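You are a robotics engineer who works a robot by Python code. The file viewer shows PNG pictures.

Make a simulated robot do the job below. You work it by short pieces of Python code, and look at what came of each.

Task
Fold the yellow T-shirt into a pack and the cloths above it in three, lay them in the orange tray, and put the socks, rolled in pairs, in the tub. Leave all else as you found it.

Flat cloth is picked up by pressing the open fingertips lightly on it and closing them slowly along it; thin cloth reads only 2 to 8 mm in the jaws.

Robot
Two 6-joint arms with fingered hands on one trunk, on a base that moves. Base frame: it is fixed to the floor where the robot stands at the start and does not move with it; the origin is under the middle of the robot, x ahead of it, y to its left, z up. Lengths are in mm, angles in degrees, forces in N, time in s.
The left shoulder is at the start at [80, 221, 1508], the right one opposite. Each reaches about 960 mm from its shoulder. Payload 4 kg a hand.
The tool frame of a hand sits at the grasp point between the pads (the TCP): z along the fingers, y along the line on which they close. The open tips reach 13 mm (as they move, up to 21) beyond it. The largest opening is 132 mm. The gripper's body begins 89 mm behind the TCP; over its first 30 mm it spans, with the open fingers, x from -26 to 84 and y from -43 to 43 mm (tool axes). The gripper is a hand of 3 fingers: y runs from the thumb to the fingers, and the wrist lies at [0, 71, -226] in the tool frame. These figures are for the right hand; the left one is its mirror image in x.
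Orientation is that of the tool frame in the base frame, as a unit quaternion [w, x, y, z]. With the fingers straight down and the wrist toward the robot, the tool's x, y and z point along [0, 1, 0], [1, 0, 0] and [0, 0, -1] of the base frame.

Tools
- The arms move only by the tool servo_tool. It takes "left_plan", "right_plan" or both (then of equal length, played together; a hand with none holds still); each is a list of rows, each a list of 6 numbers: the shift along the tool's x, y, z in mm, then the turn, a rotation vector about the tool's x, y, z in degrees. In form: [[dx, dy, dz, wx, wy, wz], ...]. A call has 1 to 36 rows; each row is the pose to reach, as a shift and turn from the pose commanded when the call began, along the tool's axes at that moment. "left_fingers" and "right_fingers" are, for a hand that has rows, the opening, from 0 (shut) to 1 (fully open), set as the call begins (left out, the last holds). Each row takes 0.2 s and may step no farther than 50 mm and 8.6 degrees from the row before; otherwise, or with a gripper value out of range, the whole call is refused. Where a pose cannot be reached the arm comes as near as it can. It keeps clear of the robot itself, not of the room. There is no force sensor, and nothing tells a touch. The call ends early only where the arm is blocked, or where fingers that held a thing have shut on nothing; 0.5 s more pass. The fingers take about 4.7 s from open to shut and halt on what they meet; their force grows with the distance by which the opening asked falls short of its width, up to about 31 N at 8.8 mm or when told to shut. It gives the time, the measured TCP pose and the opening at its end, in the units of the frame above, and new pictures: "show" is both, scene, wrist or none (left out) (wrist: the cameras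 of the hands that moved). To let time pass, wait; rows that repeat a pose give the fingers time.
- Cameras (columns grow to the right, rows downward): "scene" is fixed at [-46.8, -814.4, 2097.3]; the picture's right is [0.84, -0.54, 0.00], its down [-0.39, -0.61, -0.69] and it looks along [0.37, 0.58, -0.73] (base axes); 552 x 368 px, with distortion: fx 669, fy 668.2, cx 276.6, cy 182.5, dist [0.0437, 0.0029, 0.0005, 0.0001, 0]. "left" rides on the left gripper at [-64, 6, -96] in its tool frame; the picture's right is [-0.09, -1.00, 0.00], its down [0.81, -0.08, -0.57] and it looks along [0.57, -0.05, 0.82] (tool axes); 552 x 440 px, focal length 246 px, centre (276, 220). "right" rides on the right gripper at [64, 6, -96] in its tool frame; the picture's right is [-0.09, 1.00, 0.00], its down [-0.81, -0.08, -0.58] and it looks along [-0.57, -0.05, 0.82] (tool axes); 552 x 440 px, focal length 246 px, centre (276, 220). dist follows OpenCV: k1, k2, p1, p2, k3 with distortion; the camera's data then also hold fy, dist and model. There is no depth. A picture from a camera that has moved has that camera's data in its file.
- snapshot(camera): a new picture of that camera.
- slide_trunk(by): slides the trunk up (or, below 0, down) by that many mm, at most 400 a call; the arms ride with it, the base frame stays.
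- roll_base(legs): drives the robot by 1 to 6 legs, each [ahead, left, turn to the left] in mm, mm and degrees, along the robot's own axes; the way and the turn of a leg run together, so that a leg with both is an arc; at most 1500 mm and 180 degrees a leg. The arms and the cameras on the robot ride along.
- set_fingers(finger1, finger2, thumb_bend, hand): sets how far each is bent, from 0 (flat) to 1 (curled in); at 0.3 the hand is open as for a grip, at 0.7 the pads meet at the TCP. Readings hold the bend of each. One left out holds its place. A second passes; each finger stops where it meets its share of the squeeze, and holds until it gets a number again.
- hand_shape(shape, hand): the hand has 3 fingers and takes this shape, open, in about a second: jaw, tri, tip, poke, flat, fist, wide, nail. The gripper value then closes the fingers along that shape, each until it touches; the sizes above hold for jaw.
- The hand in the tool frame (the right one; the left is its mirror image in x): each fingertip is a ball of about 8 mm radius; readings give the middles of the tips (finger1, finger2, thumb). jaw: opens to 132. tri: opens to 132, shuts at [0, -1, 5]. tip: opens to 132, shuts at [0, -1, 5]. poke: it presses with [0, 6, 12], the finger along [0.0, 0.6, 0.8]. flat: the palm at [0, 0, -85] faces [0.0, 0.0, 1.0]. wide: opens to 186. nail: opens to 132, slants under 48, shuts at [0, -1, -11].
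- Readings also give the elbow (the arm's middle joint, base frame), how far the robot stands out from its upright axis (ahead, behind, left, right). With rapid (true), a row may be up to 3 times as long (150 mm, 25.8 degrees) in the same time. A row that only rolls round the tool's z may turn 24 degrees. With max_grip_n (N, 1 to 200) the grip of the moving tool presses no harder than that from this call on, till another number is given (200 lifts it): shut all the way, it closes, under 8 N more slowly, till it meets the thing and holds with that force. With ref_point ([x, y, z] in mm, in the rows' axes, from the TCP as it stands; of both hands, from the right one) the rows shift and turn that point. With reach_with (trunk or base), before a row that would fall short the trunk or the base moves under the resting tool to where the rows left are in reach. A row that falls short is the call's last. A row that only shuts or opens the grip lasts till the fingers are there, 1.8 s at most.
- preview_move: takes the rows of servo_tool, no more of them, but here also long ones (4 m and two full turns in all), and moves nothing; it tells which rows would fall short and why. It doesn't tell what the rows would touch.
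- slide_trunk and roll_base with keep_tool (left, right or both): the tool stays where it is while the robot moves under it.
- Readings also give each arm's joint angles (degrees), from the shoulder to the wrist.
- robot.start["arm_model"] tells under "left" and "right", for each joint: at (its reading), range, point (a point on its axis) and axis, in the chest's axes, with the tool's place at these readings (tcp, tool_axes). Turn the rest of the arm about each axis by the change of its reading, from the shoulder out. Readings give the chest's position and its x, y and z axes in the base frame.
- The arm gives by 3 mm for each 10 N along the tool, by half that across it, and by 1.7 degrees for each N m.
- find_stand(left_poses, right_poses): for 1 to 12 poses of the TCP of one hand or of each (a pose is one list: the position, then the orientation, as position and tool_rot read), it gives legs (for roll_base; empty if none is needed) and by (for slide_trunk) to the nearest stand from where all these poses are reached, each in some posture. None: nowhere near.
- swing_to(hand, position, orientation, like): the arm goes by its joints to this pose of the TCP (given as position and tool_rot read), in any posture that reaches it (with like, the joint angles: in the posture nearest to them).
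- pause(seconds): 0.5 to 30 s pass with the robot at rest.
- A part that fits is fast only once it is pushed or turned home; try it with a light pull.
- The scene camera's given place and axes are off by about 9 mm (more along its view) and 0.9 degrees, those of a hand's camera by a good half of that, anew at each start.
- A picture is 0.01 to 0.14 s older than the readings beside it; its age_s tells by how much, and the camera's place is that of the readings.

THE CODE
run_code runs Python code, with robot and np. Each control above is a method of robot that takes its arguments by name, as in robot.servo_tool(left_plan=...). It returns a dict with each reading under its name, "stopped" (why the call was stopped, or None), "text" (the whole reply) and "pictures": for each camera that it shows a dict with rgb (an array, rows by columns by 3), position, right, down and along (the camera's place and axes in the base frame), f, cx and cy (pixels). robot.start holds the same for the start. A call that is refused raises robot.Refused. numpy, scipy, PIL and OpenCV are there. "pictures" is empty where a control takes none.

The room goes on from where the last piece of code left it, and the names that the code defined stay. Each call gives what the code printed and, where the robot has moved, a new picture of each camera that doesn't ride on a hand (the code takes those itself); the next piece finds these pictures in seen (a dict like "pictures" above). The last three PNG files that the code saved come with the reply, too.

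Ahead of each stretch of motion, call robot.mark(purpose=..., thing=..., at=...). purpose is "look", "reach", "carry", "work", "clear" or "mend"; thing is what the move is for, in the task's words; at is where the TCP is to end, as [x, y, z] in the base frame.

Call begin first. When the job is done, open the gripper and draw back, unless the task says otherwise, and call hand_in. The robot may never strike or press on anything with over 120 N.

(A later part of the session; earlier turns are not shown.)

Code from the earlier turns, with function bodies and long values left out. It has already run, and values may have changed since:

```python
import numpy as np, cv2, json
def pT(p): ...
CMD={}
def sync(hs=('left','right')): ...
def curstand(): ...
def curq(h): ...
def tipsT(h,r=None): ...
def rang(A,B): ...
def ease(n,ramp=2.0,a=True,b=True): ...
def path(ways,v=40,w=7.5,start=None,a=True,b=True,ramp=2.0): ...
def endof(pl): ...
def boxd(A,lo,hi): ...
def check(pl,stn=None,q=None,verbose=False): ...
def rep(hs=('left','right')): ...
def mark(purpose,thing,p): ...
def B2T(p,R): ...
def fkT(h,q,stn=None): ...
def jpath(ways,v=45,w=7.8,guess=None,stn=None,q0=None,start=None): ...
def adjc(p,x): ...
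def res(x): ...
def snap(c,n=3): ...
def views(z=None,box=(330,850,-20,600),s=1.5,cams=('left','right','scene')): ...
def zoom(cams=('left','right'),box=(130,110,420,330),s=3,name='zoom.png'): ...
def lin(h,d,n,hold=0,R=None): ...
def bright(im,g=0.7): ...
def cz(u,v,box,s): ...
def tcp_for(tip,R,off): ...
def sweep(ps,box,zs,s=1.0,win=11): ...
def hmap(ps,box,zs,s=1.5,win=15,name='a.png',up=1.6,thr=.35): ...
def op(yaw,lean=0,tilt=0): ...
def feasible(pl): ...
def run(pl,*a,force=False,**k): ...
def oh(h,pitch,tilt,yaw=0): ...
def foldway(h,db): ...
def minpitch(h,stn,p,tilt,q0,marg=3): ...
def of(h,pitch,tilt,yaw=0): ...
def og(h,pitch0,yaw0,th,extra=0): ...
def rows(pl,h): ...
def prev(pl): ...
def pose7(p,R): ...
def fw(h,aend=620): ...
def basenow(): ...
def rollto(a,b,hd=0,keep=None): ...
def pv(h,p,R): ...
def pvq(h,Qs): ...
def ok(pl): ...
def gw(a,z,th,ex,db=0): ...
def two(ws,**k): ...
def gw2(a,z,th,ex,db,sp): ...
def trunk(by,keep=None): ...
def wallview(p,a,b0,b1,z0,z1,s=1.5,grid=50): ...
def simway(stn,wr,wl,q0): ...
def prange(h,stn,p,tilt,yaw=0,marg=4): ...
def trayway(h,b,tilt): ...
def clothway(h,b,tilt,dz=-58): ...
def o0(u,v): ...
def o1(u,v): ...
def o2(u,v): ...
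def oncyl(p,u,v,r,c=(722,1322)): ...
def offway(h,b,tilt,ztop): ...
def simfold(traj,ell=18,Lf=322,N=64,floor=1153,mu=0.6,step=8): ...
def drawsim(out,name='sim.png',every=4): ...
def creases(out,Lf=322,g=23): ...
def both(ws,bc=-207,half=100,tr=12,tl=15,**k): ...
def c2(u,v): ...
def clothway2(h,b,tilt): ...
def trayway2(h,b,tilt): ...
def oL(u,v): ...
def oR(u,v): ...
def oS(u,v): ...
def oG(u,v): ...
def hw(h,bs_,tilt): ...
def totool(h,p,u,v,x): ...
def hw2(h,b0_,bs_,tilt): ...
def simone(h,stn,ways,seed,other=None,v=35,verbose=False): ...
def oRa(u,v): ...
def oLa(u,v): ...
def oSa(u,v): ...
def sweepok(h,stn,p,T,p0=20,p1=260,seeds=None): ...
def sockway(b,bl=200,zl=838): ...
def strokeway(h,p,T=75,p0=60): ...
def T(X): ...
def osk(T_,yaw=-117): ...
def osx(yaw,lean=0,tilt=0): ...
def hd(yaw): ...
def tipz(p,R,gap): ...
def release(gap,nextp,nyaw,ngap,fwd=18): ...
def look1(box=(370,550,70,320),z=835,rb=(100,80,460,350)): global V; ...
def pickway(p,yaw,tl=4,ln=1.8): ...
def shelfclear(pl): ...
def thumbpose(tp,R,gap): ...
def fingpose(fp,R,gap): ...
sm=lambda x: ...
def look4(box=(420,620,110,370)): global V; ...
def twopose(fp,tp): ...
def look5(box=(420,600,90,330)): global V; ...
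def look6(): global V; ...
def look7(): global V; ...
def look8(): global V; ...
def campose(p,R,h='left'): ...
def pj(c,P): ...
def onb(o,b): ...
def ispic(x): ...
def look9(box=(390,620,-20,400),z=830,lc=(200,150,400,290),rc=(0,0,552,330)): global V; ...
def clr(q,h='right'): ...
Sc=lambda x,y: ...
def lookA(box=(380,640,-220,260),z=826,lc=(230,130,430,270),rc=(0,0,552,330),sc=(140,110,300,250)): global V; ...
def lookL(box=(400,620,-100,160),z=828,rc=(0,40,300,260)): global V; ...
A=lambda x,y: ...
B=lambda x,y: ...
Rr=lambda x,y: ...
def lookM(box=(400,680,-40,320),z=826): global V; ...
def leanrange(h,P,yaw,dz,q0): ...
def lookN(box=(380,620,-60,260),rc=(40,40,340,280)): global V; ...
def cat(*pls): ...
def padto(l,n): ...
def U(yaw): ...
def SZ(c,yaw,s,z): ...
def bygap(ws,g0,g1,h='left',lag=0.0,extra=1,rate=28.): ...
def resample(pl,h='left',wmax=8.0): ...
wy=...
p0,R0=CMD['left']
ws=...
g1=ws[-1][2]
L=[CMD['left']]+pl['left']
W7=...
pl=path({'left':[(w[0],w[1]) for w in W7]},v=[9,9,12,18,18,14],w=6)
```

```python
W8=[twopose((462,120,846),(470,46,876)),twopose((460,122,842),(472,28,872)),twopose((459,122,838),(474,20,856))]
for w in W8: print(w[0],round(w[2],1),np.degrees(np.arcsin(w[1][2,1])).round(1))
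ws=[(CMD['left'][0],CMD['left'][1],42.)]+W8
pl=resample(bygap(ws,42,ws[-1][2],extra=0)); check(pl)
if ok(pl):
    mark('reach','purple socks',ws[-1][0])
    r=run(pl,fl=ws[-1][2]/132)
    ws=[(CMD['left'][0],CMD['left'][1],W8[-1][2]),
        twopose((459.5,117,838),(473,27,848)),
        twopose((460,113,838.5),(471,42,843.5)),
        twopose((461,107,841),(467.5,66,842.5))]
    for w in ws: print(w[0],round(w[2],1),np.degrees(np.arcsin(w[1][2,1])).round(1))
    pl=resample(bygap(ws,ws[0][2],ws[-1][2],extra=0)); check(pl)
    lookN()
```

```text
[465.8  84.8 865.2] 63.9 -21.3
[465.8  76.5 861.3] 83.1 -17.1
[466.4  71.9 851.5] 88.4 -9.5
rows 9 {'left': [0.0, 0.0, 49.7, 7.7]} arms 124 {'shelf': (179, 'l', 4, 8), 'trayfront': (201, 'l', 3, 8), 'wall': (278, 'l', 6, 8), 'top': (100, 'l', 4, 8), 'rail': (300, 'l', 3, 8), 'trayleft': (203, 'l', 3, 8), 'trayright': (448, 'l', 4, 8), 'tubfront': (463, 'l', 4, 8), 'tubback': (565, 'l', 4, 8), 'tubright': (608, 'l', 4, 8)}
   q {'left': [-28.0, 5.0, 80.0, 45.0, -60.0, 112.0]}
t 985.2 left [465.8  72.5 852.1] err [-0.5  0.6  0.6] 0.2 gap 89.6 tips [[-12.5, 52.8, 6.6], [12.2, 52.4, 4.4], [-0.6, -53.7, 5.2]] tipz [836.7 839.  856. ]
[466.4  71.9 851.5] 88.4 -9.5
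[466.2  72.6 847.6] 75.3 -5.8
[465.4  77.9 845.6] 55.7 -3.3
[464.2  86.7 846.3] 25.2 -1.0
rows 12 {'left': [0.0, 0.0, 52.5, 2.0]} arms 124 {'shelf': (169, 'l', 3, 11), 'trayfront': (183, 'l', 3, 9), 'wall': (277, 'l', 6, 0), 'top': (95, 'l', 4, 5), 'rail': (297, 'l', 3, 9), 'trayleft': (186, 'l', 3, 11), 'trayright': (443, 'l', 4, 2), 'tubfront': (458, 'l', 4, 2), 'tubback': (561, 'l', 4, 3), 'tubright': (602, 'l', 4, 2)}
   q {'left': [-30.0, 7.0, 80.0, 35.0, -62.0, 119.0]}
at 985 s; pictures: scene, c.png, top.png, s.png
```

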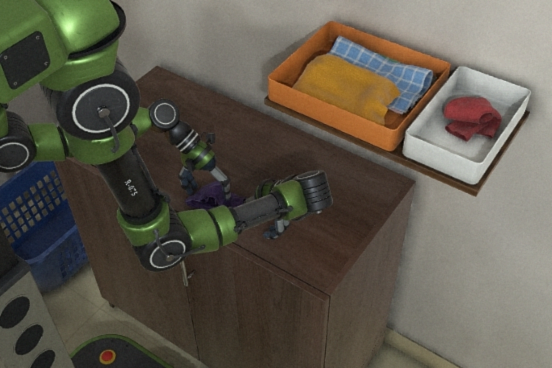

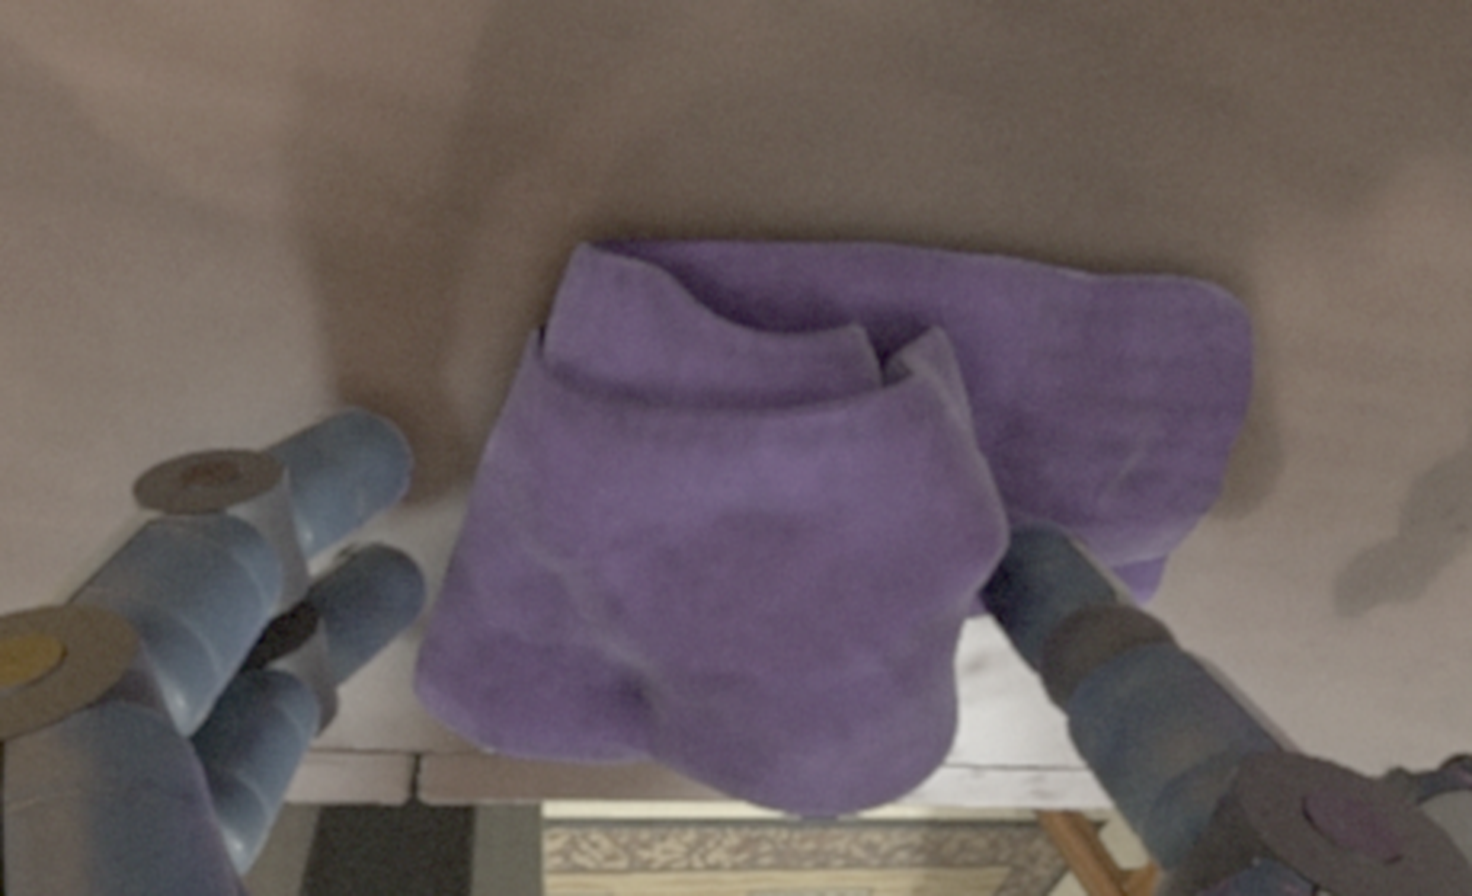

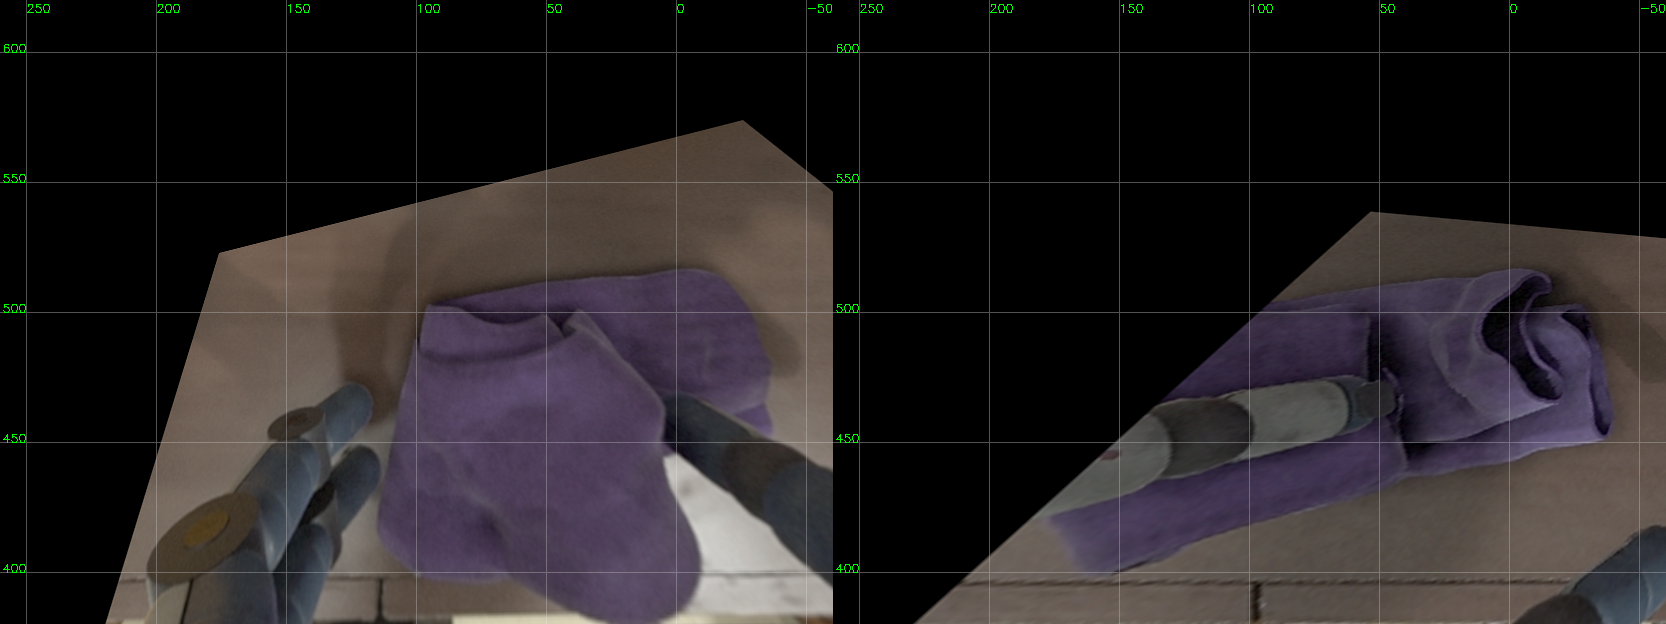

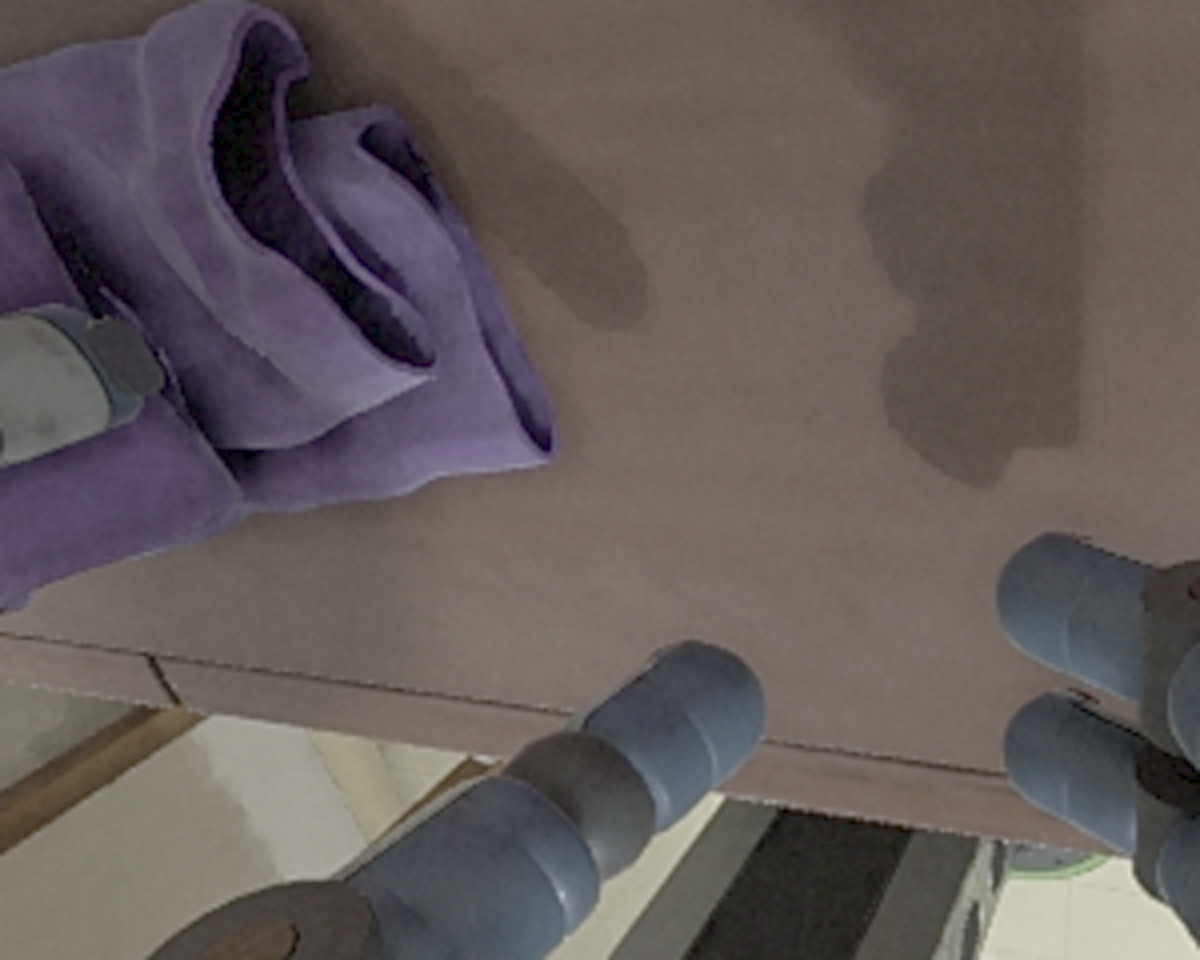

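```python
ws=[(CMD['left'][0],CMD['left'][1],W8[-1][2]),
    twopose((459.5,117,838),(473,27,847.5)),
    twopose((460,113,838.5),(471,42,843)),
    twopose((461,107,841),(467.7,62,842))]
pl=resample(bygap(ws,ws[0][2],ws[-1][2],extra=0)); print(ws[-1][2])
if ok(pl):
    mark('work','purple socks',ws[-1][0])
    r=run(pl,fl=ws[-1][2]/132,max_grip_n=20); lookN()
```

```text
29.20703242357163
t 987.8 left [464.1  85.1 846.2] err [-0.2  0.5  0.1] 0.2 gap 18.9 tips [[-12.1, 16.4, 4.8], [11.4, 16.1, 3.9], [-0.3, -15.9, 3.1]] tipz [841.3 842.2 843.2]
at 988 s; pictures: scene, c.png, top.png, s.png
```

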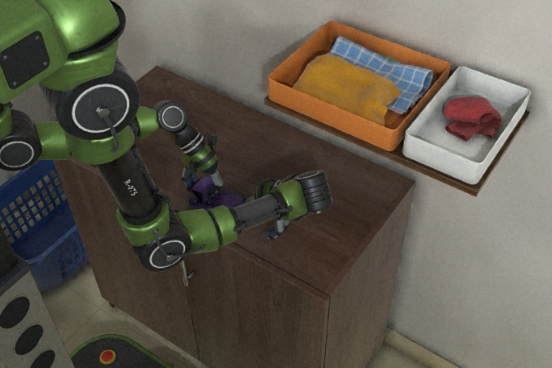

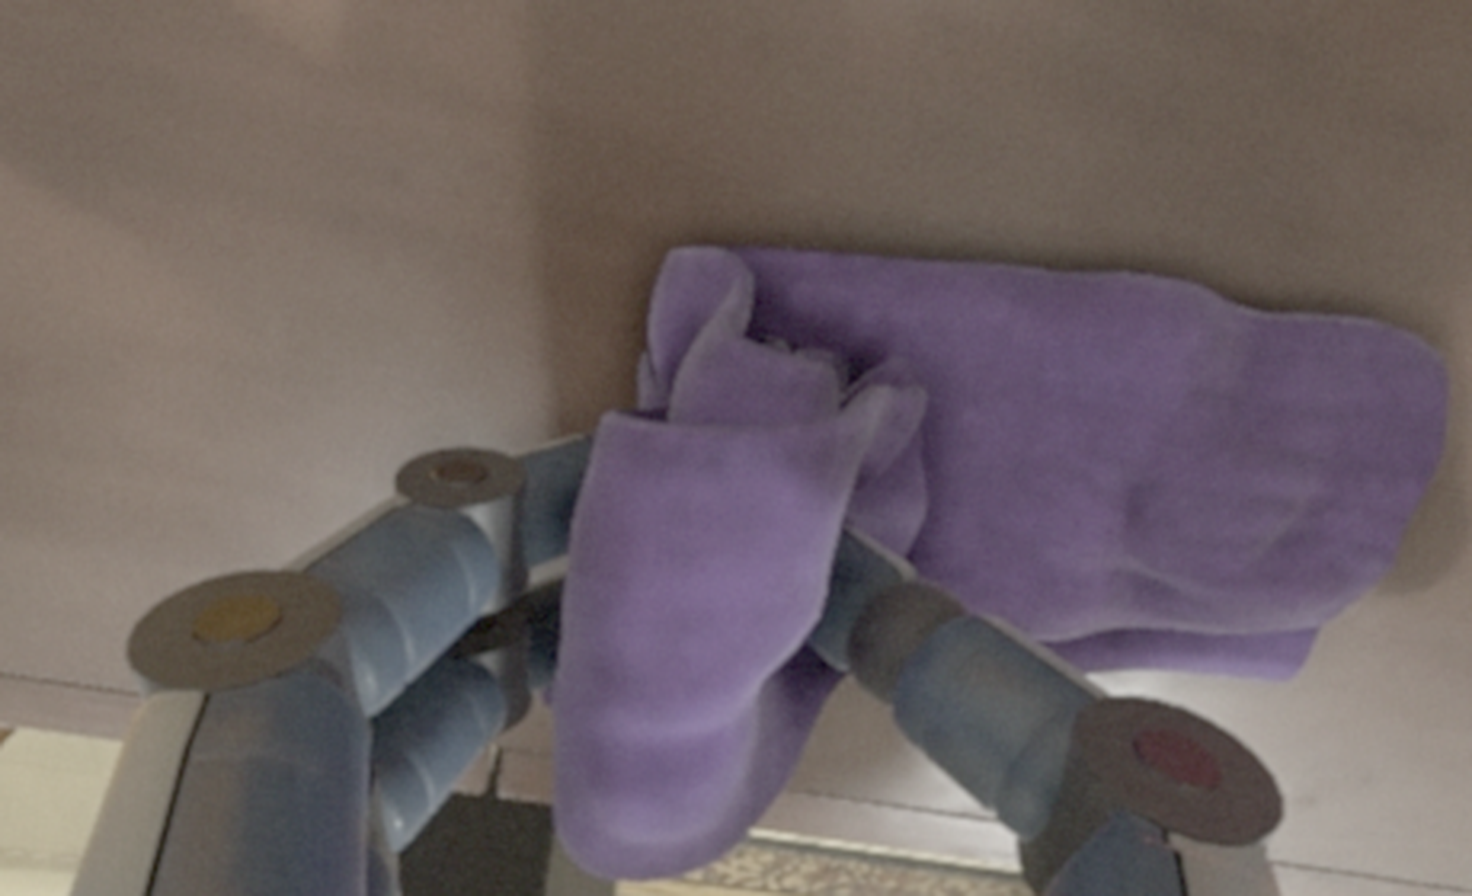

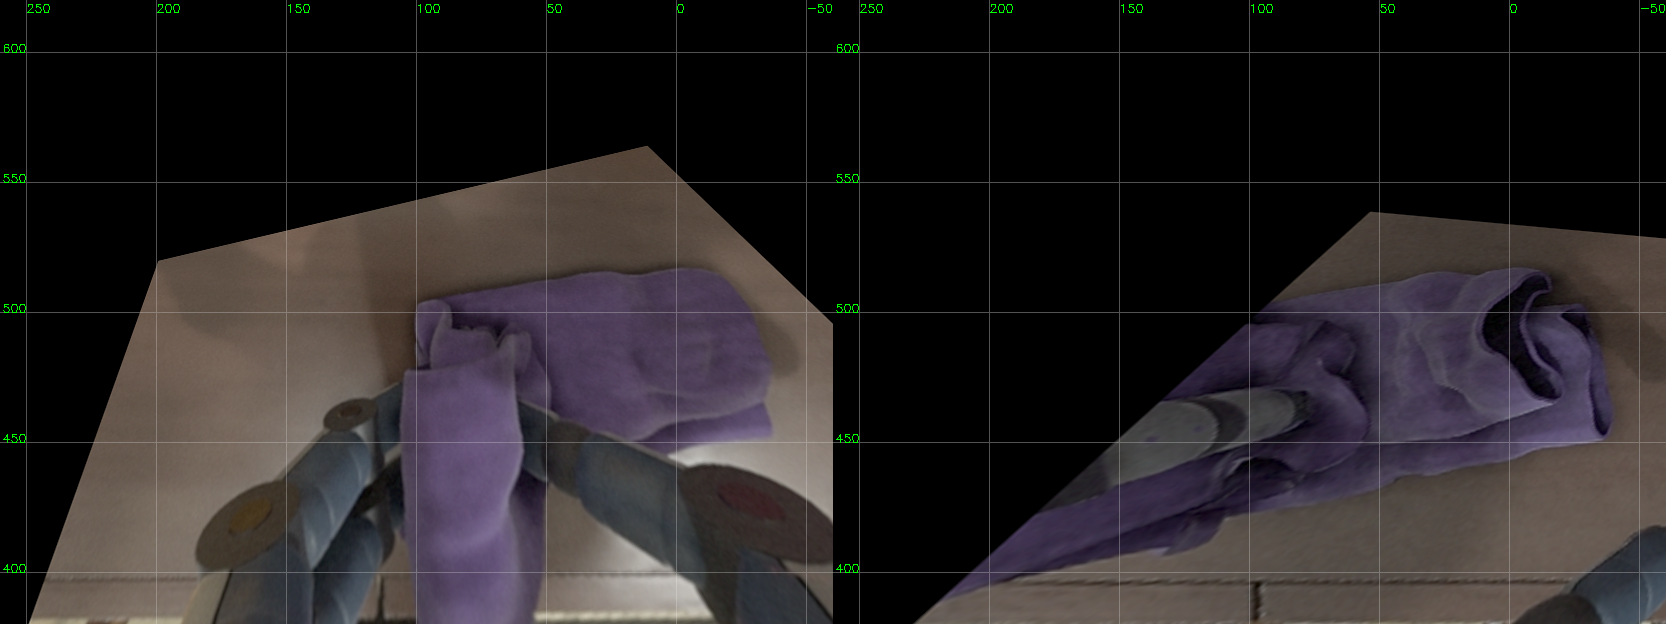

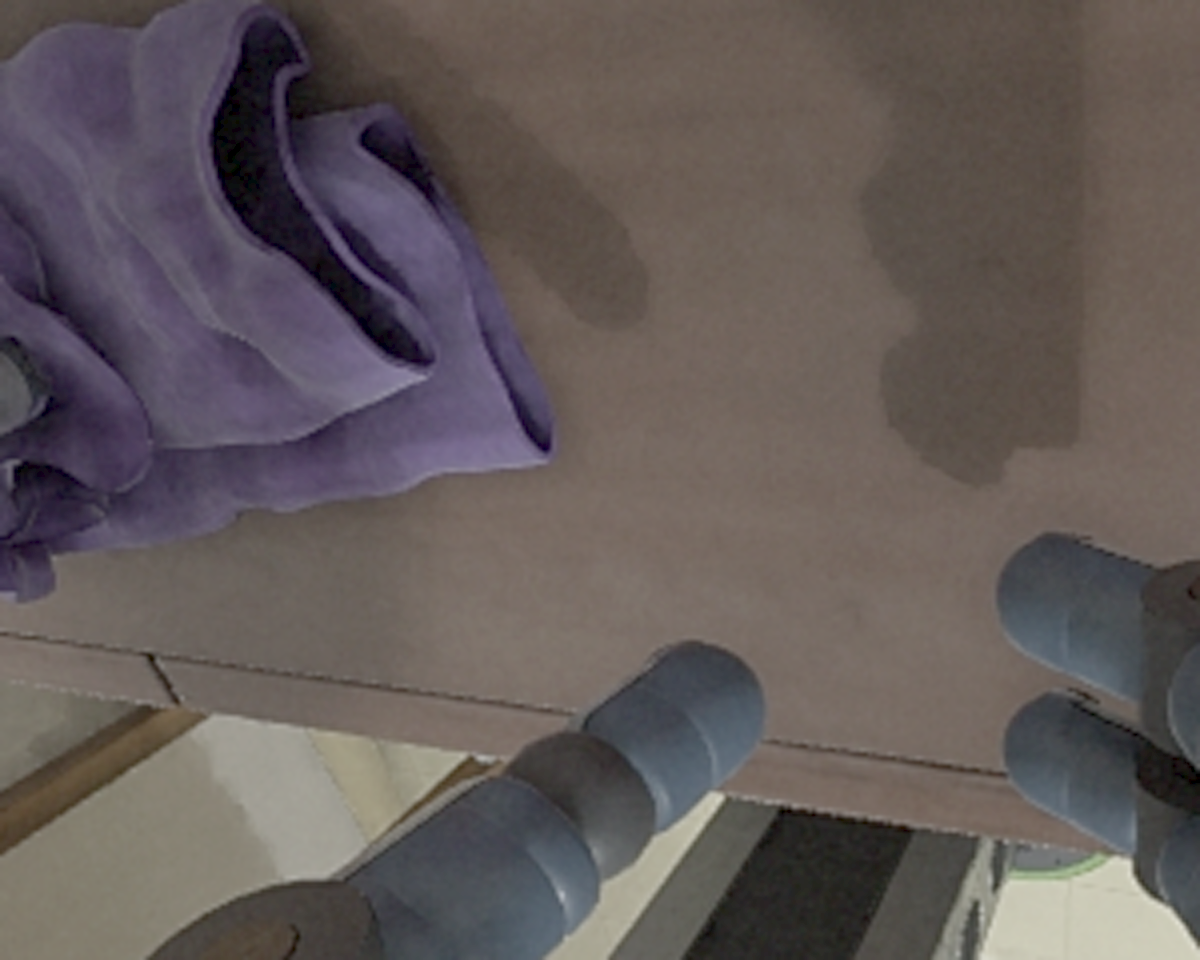

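```python
wy=[((463,96,853),osx(98,6,0)),((462,108,864),osx(98,20,0)),((462.5,106,868),osx(98,34,0)),((464,94,863),osx(98,42,0))]
pl=path({'left':wy},v=10,w=5.5); check(pl)
if ok(pl):
    mark('work','purple socks',wy[-1][0])
    r=run(pl); lookN()
```

```text
rows 10 {'left': [0.0, 0.0, 29.9, 8.3]} arms 66 {'shelf': (42, 'l', 3, 9), 'trayfront': (64, 'l', 3, 9), 'wall': (268, 'l', 6, 9), 'top': (83, 'l', 4, 9), 'rail': (259, 'l', 3, 6), 'trayleft': (67, 'l', 3, 9), 'trayright': (308, 'l', 3, 9), 'tubfront': (324, 'l', 3, 9), 'tubback': (456, 'l', 3, 9), 'tubright': (473, 'l', 3, 9)}
   q {'left': [-44.0, 29.0, 49.0, -1.0, -79.0, 142.0]}
t 991.1 left [463.9  95.1 862.7] err [-0.1  1.1 -0.3] 0.3 gap 18.9 tips [[-12.1, 16.4, 4.8], [11.4, 16.1, 3.9], [-0.3, -15.9, 3.1]] tipz [870.1 870.5 849.8]
at 992 s; pictures: scene, c.png, top.png, s.png
```

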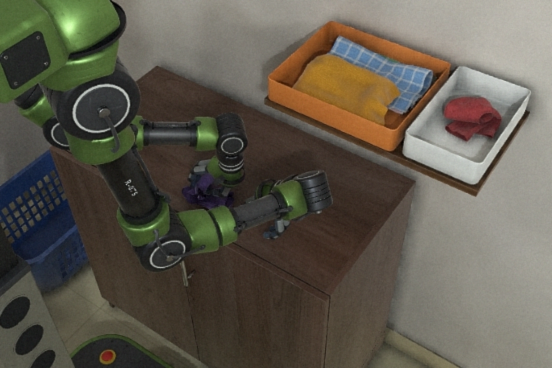

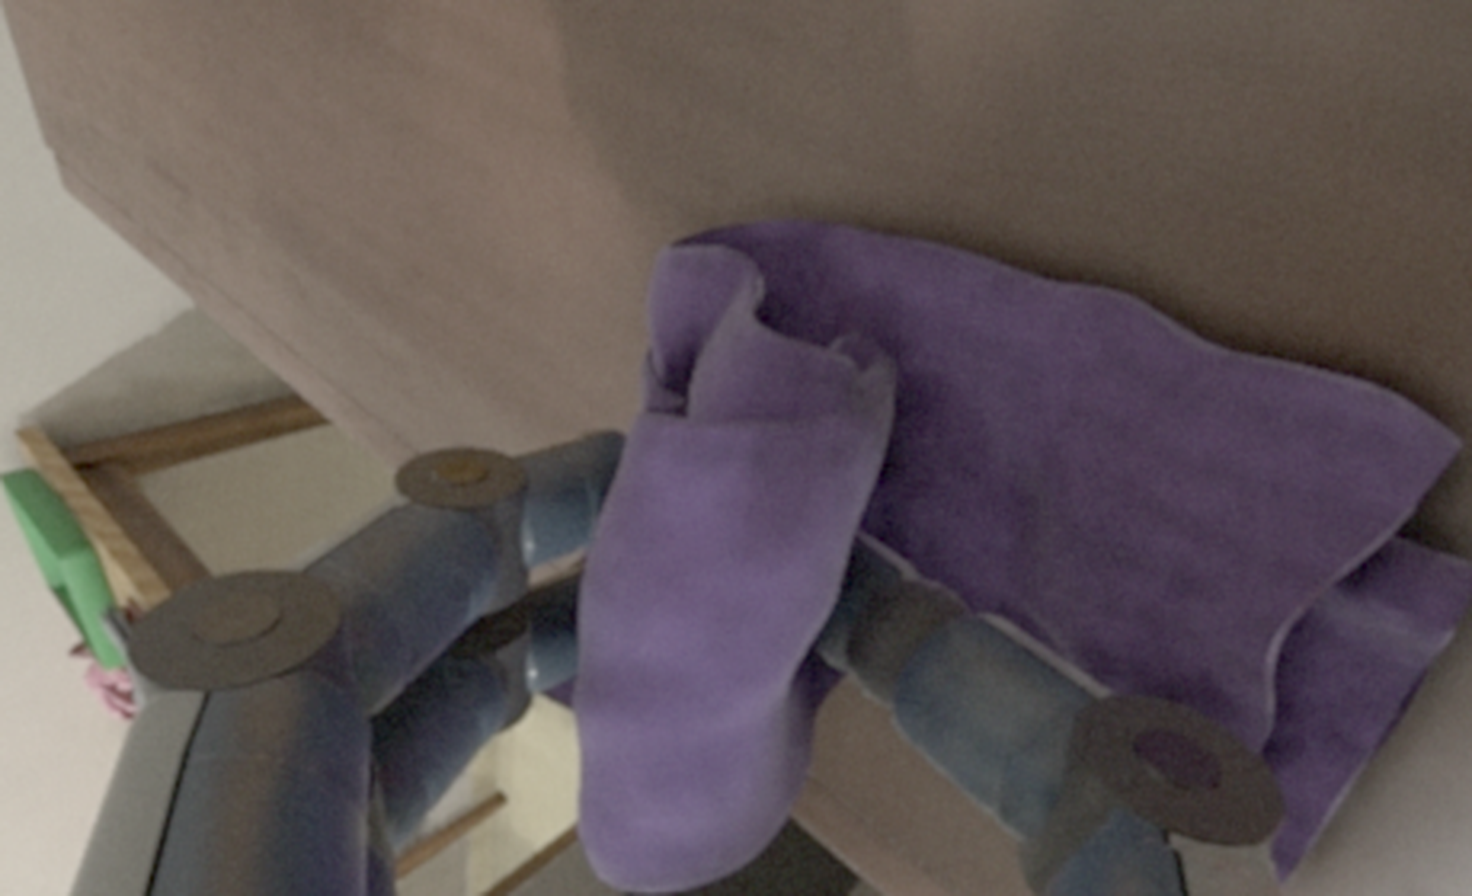

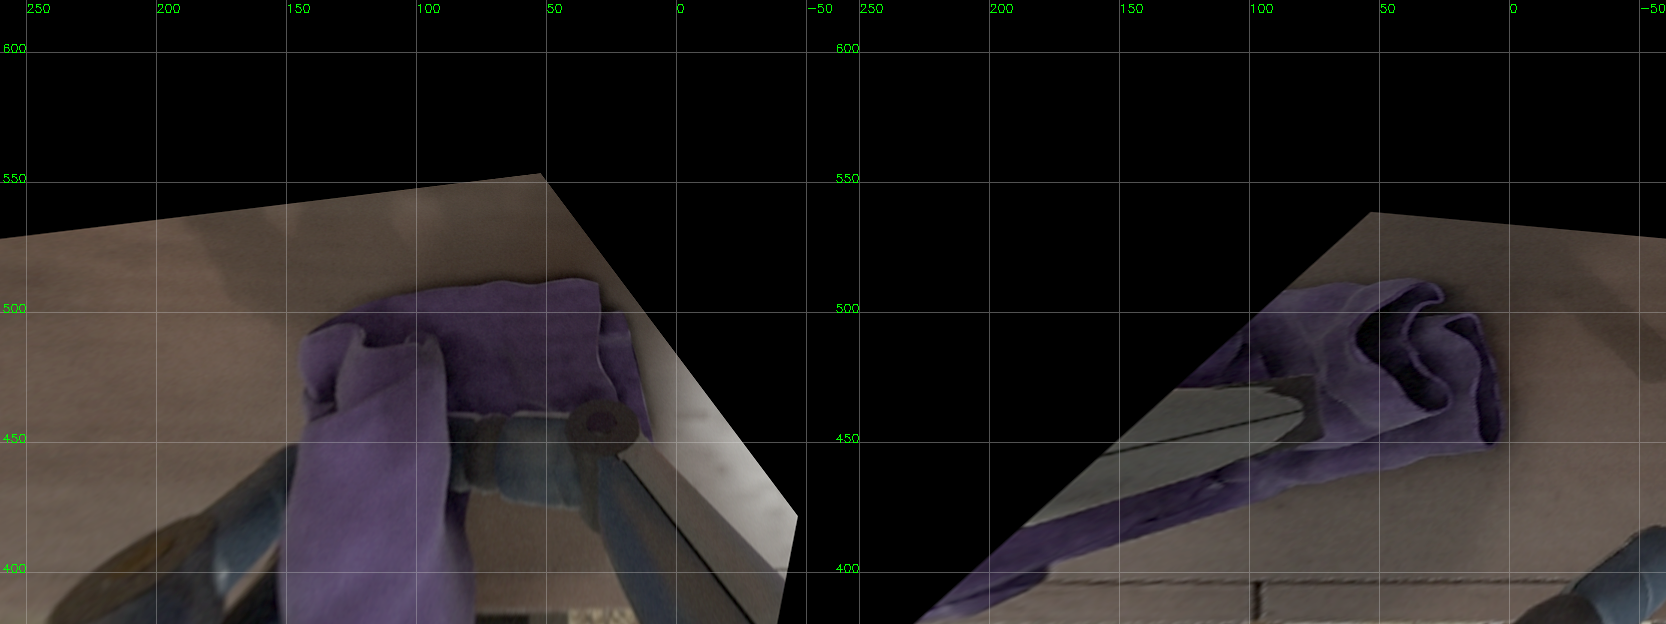

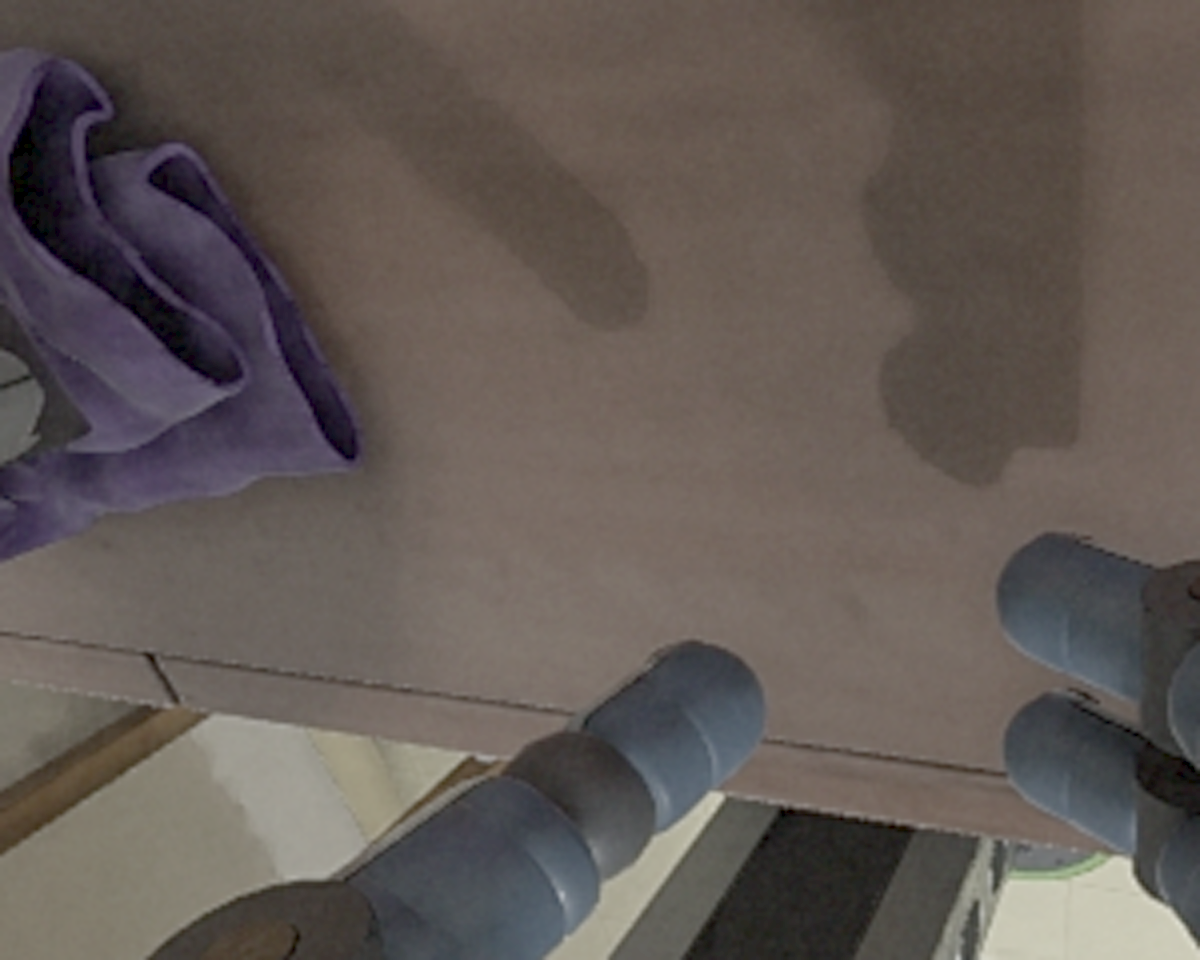

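```python
p0,R0=CMD['left']
ws=[(p0,R0,17.),
    twopose((462.8,102,870),(467.3,69,851)),
    twopose((464,92,868),(470,49,854)),
    twopose((466,78,864),(474,20,860))]
for w in ws: print(w[0],round(w[2],1),np.degrees(np.arcsin(w[1][2,1])).round(1))
g1=ws[-1][2]
pl=bygap(ws,17,g1,extra=0)
L=[CMD['left']]+pl['left']; print([round(rang(a[1],b[1]),1) for a,b in zip(L,L[1:])])
pl=resample(pl,wmax=8.4); check(pl)
if ok(pl):
    mark('work','purple socks',ws[-1][0])
    r=run(pl,fl=g1/132); lookN()
```

```text
[464.  94. 863.] 17.0 42.0
[465.3  83.3 864.5] 22.0 31.1
[467.2  69.2 865.4] 29.3 18.9
[470.   48.8 866.6] 42.4 4.7
[np.float64(11.8), np.float64(9.4), np.float64(6.8), np.float64(6.1), np.float64(3.3)]
rows 7 {'left': [0.0, 0.0, 31.9, 6.0]} arms 76 {'shelf': (50, 'l', 3, 0), 'trayfront': (69, 'l', 3, 0), 'wall': (268, 'l', 6, 0), 'top': (92, 'l', 4, 0), 'rail': (259, 'l', 3, 2), 'trayleft': (73, 'l', 3, 0), 'trayright': (322, 'l', 3, 0), 'tubfront': (337, 'l', 3, 0), 'tubback': (467, 'l', 3, 0), 'tubright': (488, 'l', 3, 0)}
   q {'left': [-36.0, 13.0, 76.0, 28.0, -65.0, 127.0]}
t 993.8 left [469.6  49.6 867.4] err [-0.4  0.8  0.8] 0.4 gap 41.9 tips [[-12.9, 28.4, 5.1], [12.2, 28.5, 4.7], [0.0, -30.4, 4.5]] tipz [864.6 864.9 860.5]
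at 994 s; pictures: scene, c.png, top.png, s.png
```

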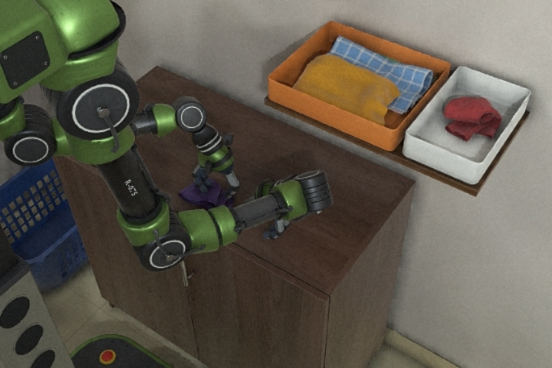

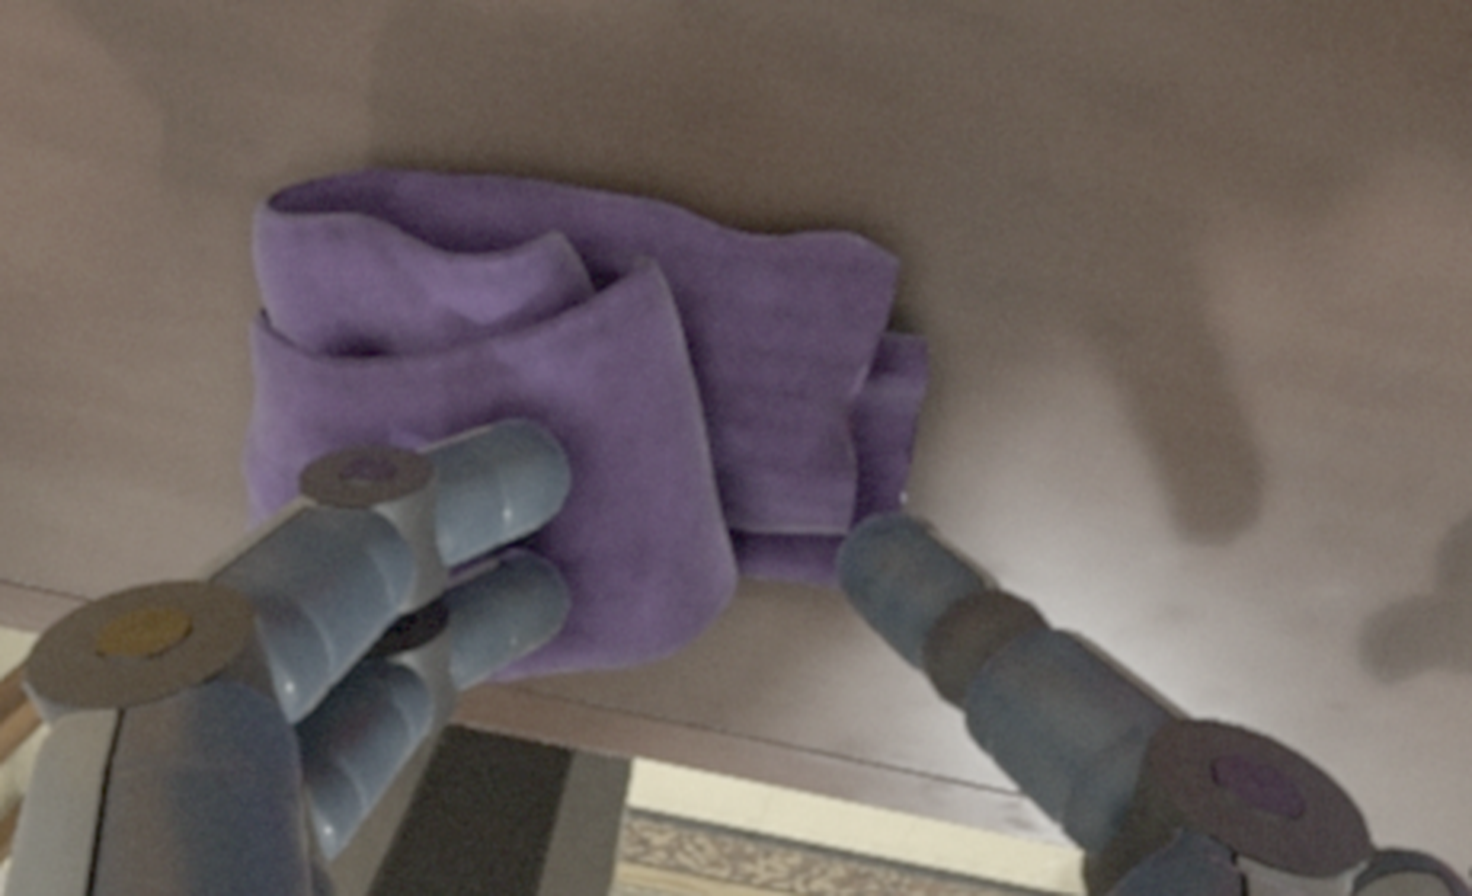

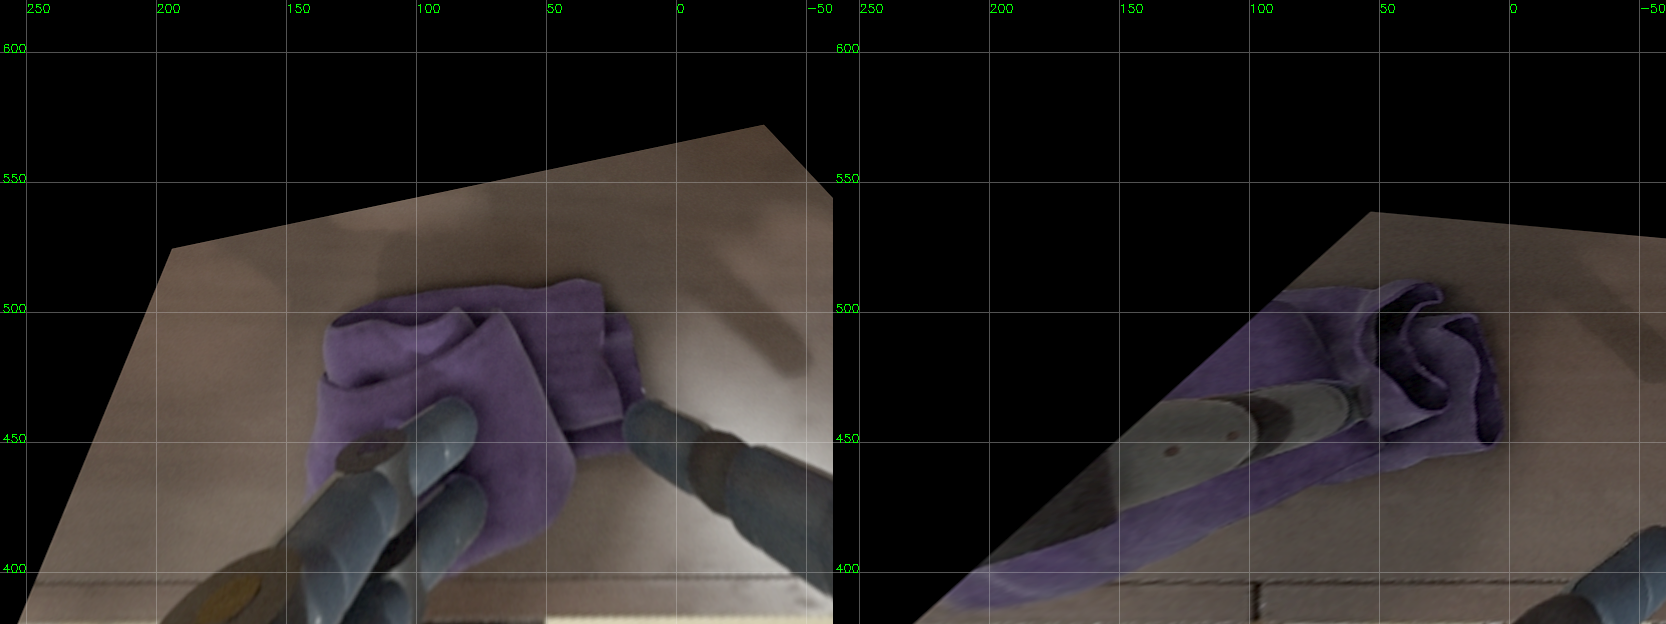

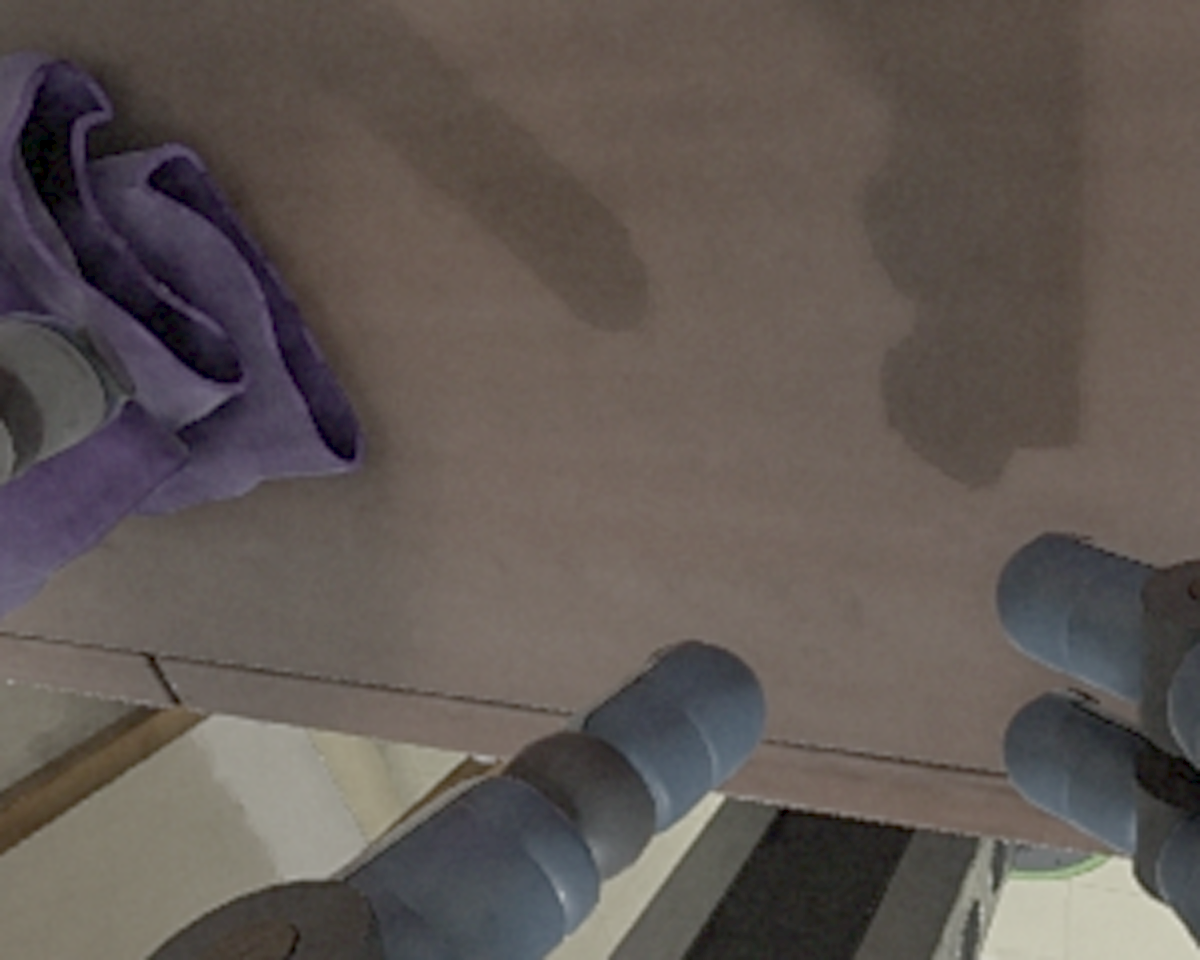

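```python
W9=[twopose((464,88,880),(472,30,876)),twopose((459,126,876),(467,68,884)),twopose((456,147,850),(464.5,90,877)),twopose((456,145,833),(464.5,89,867))]
for w in W9: print(w[0],round(w[2],1),np.degrees(np.arcsin(w[1][2,1])).round(1))
pl=path({'left':[(w[0],w[1]) for w in W9]},v=[12,18,18,12],w=6); check(pl)
if ok(pl):
    mark('reach','purple socks',W9[-1][0])
    r=run(pl,fl=W9[-1][2]/132); lookN()
```

```text
[468.   58.8 882.6] 42.4 4.7
[462.9  97.7 884.5] 42.8 -7.0
[460.  120.5 867.6] 47.3 -24.3
[459.9 119.4 853.8] 49.8 -30.2
rows 10 {'left': [0.0, 0.0, 44.0, 7.8]} arms 97 {'shelf': (112, 'l', 3, 0), 'trayfront': (124, 'l', 3, 0), 'wall': (271, 'l', 6, 0), 'top': (88, 'l', 4, 9), 'rail': (264, 'l', 3, 1), 'trayleft': (128, 'l', 3, 0), 'trayright': (393, 'l', 4, 0), 'tubfront': (408, 'l', 4, 0), 'tubback': (517, 'l', 4, 0), 'tubright': (553, 'l', 4, 0)}
   q {'left': [-13.0, -2.0, 79.0, 74.0, -66.0, 85.0]}
t 996.6 left [459.9 121.  854.4] err [0.  1.6 0.6] 0.4 gap 49.3 tips [[-11.3, 31.7, 4.9], [12.5, 32.8, 4.7], [0.2, -33.5, 4.1]] tipz [834.1 833.7 867.8]
at 997 s; pictures: scene, c.png, top.png, s.png
```

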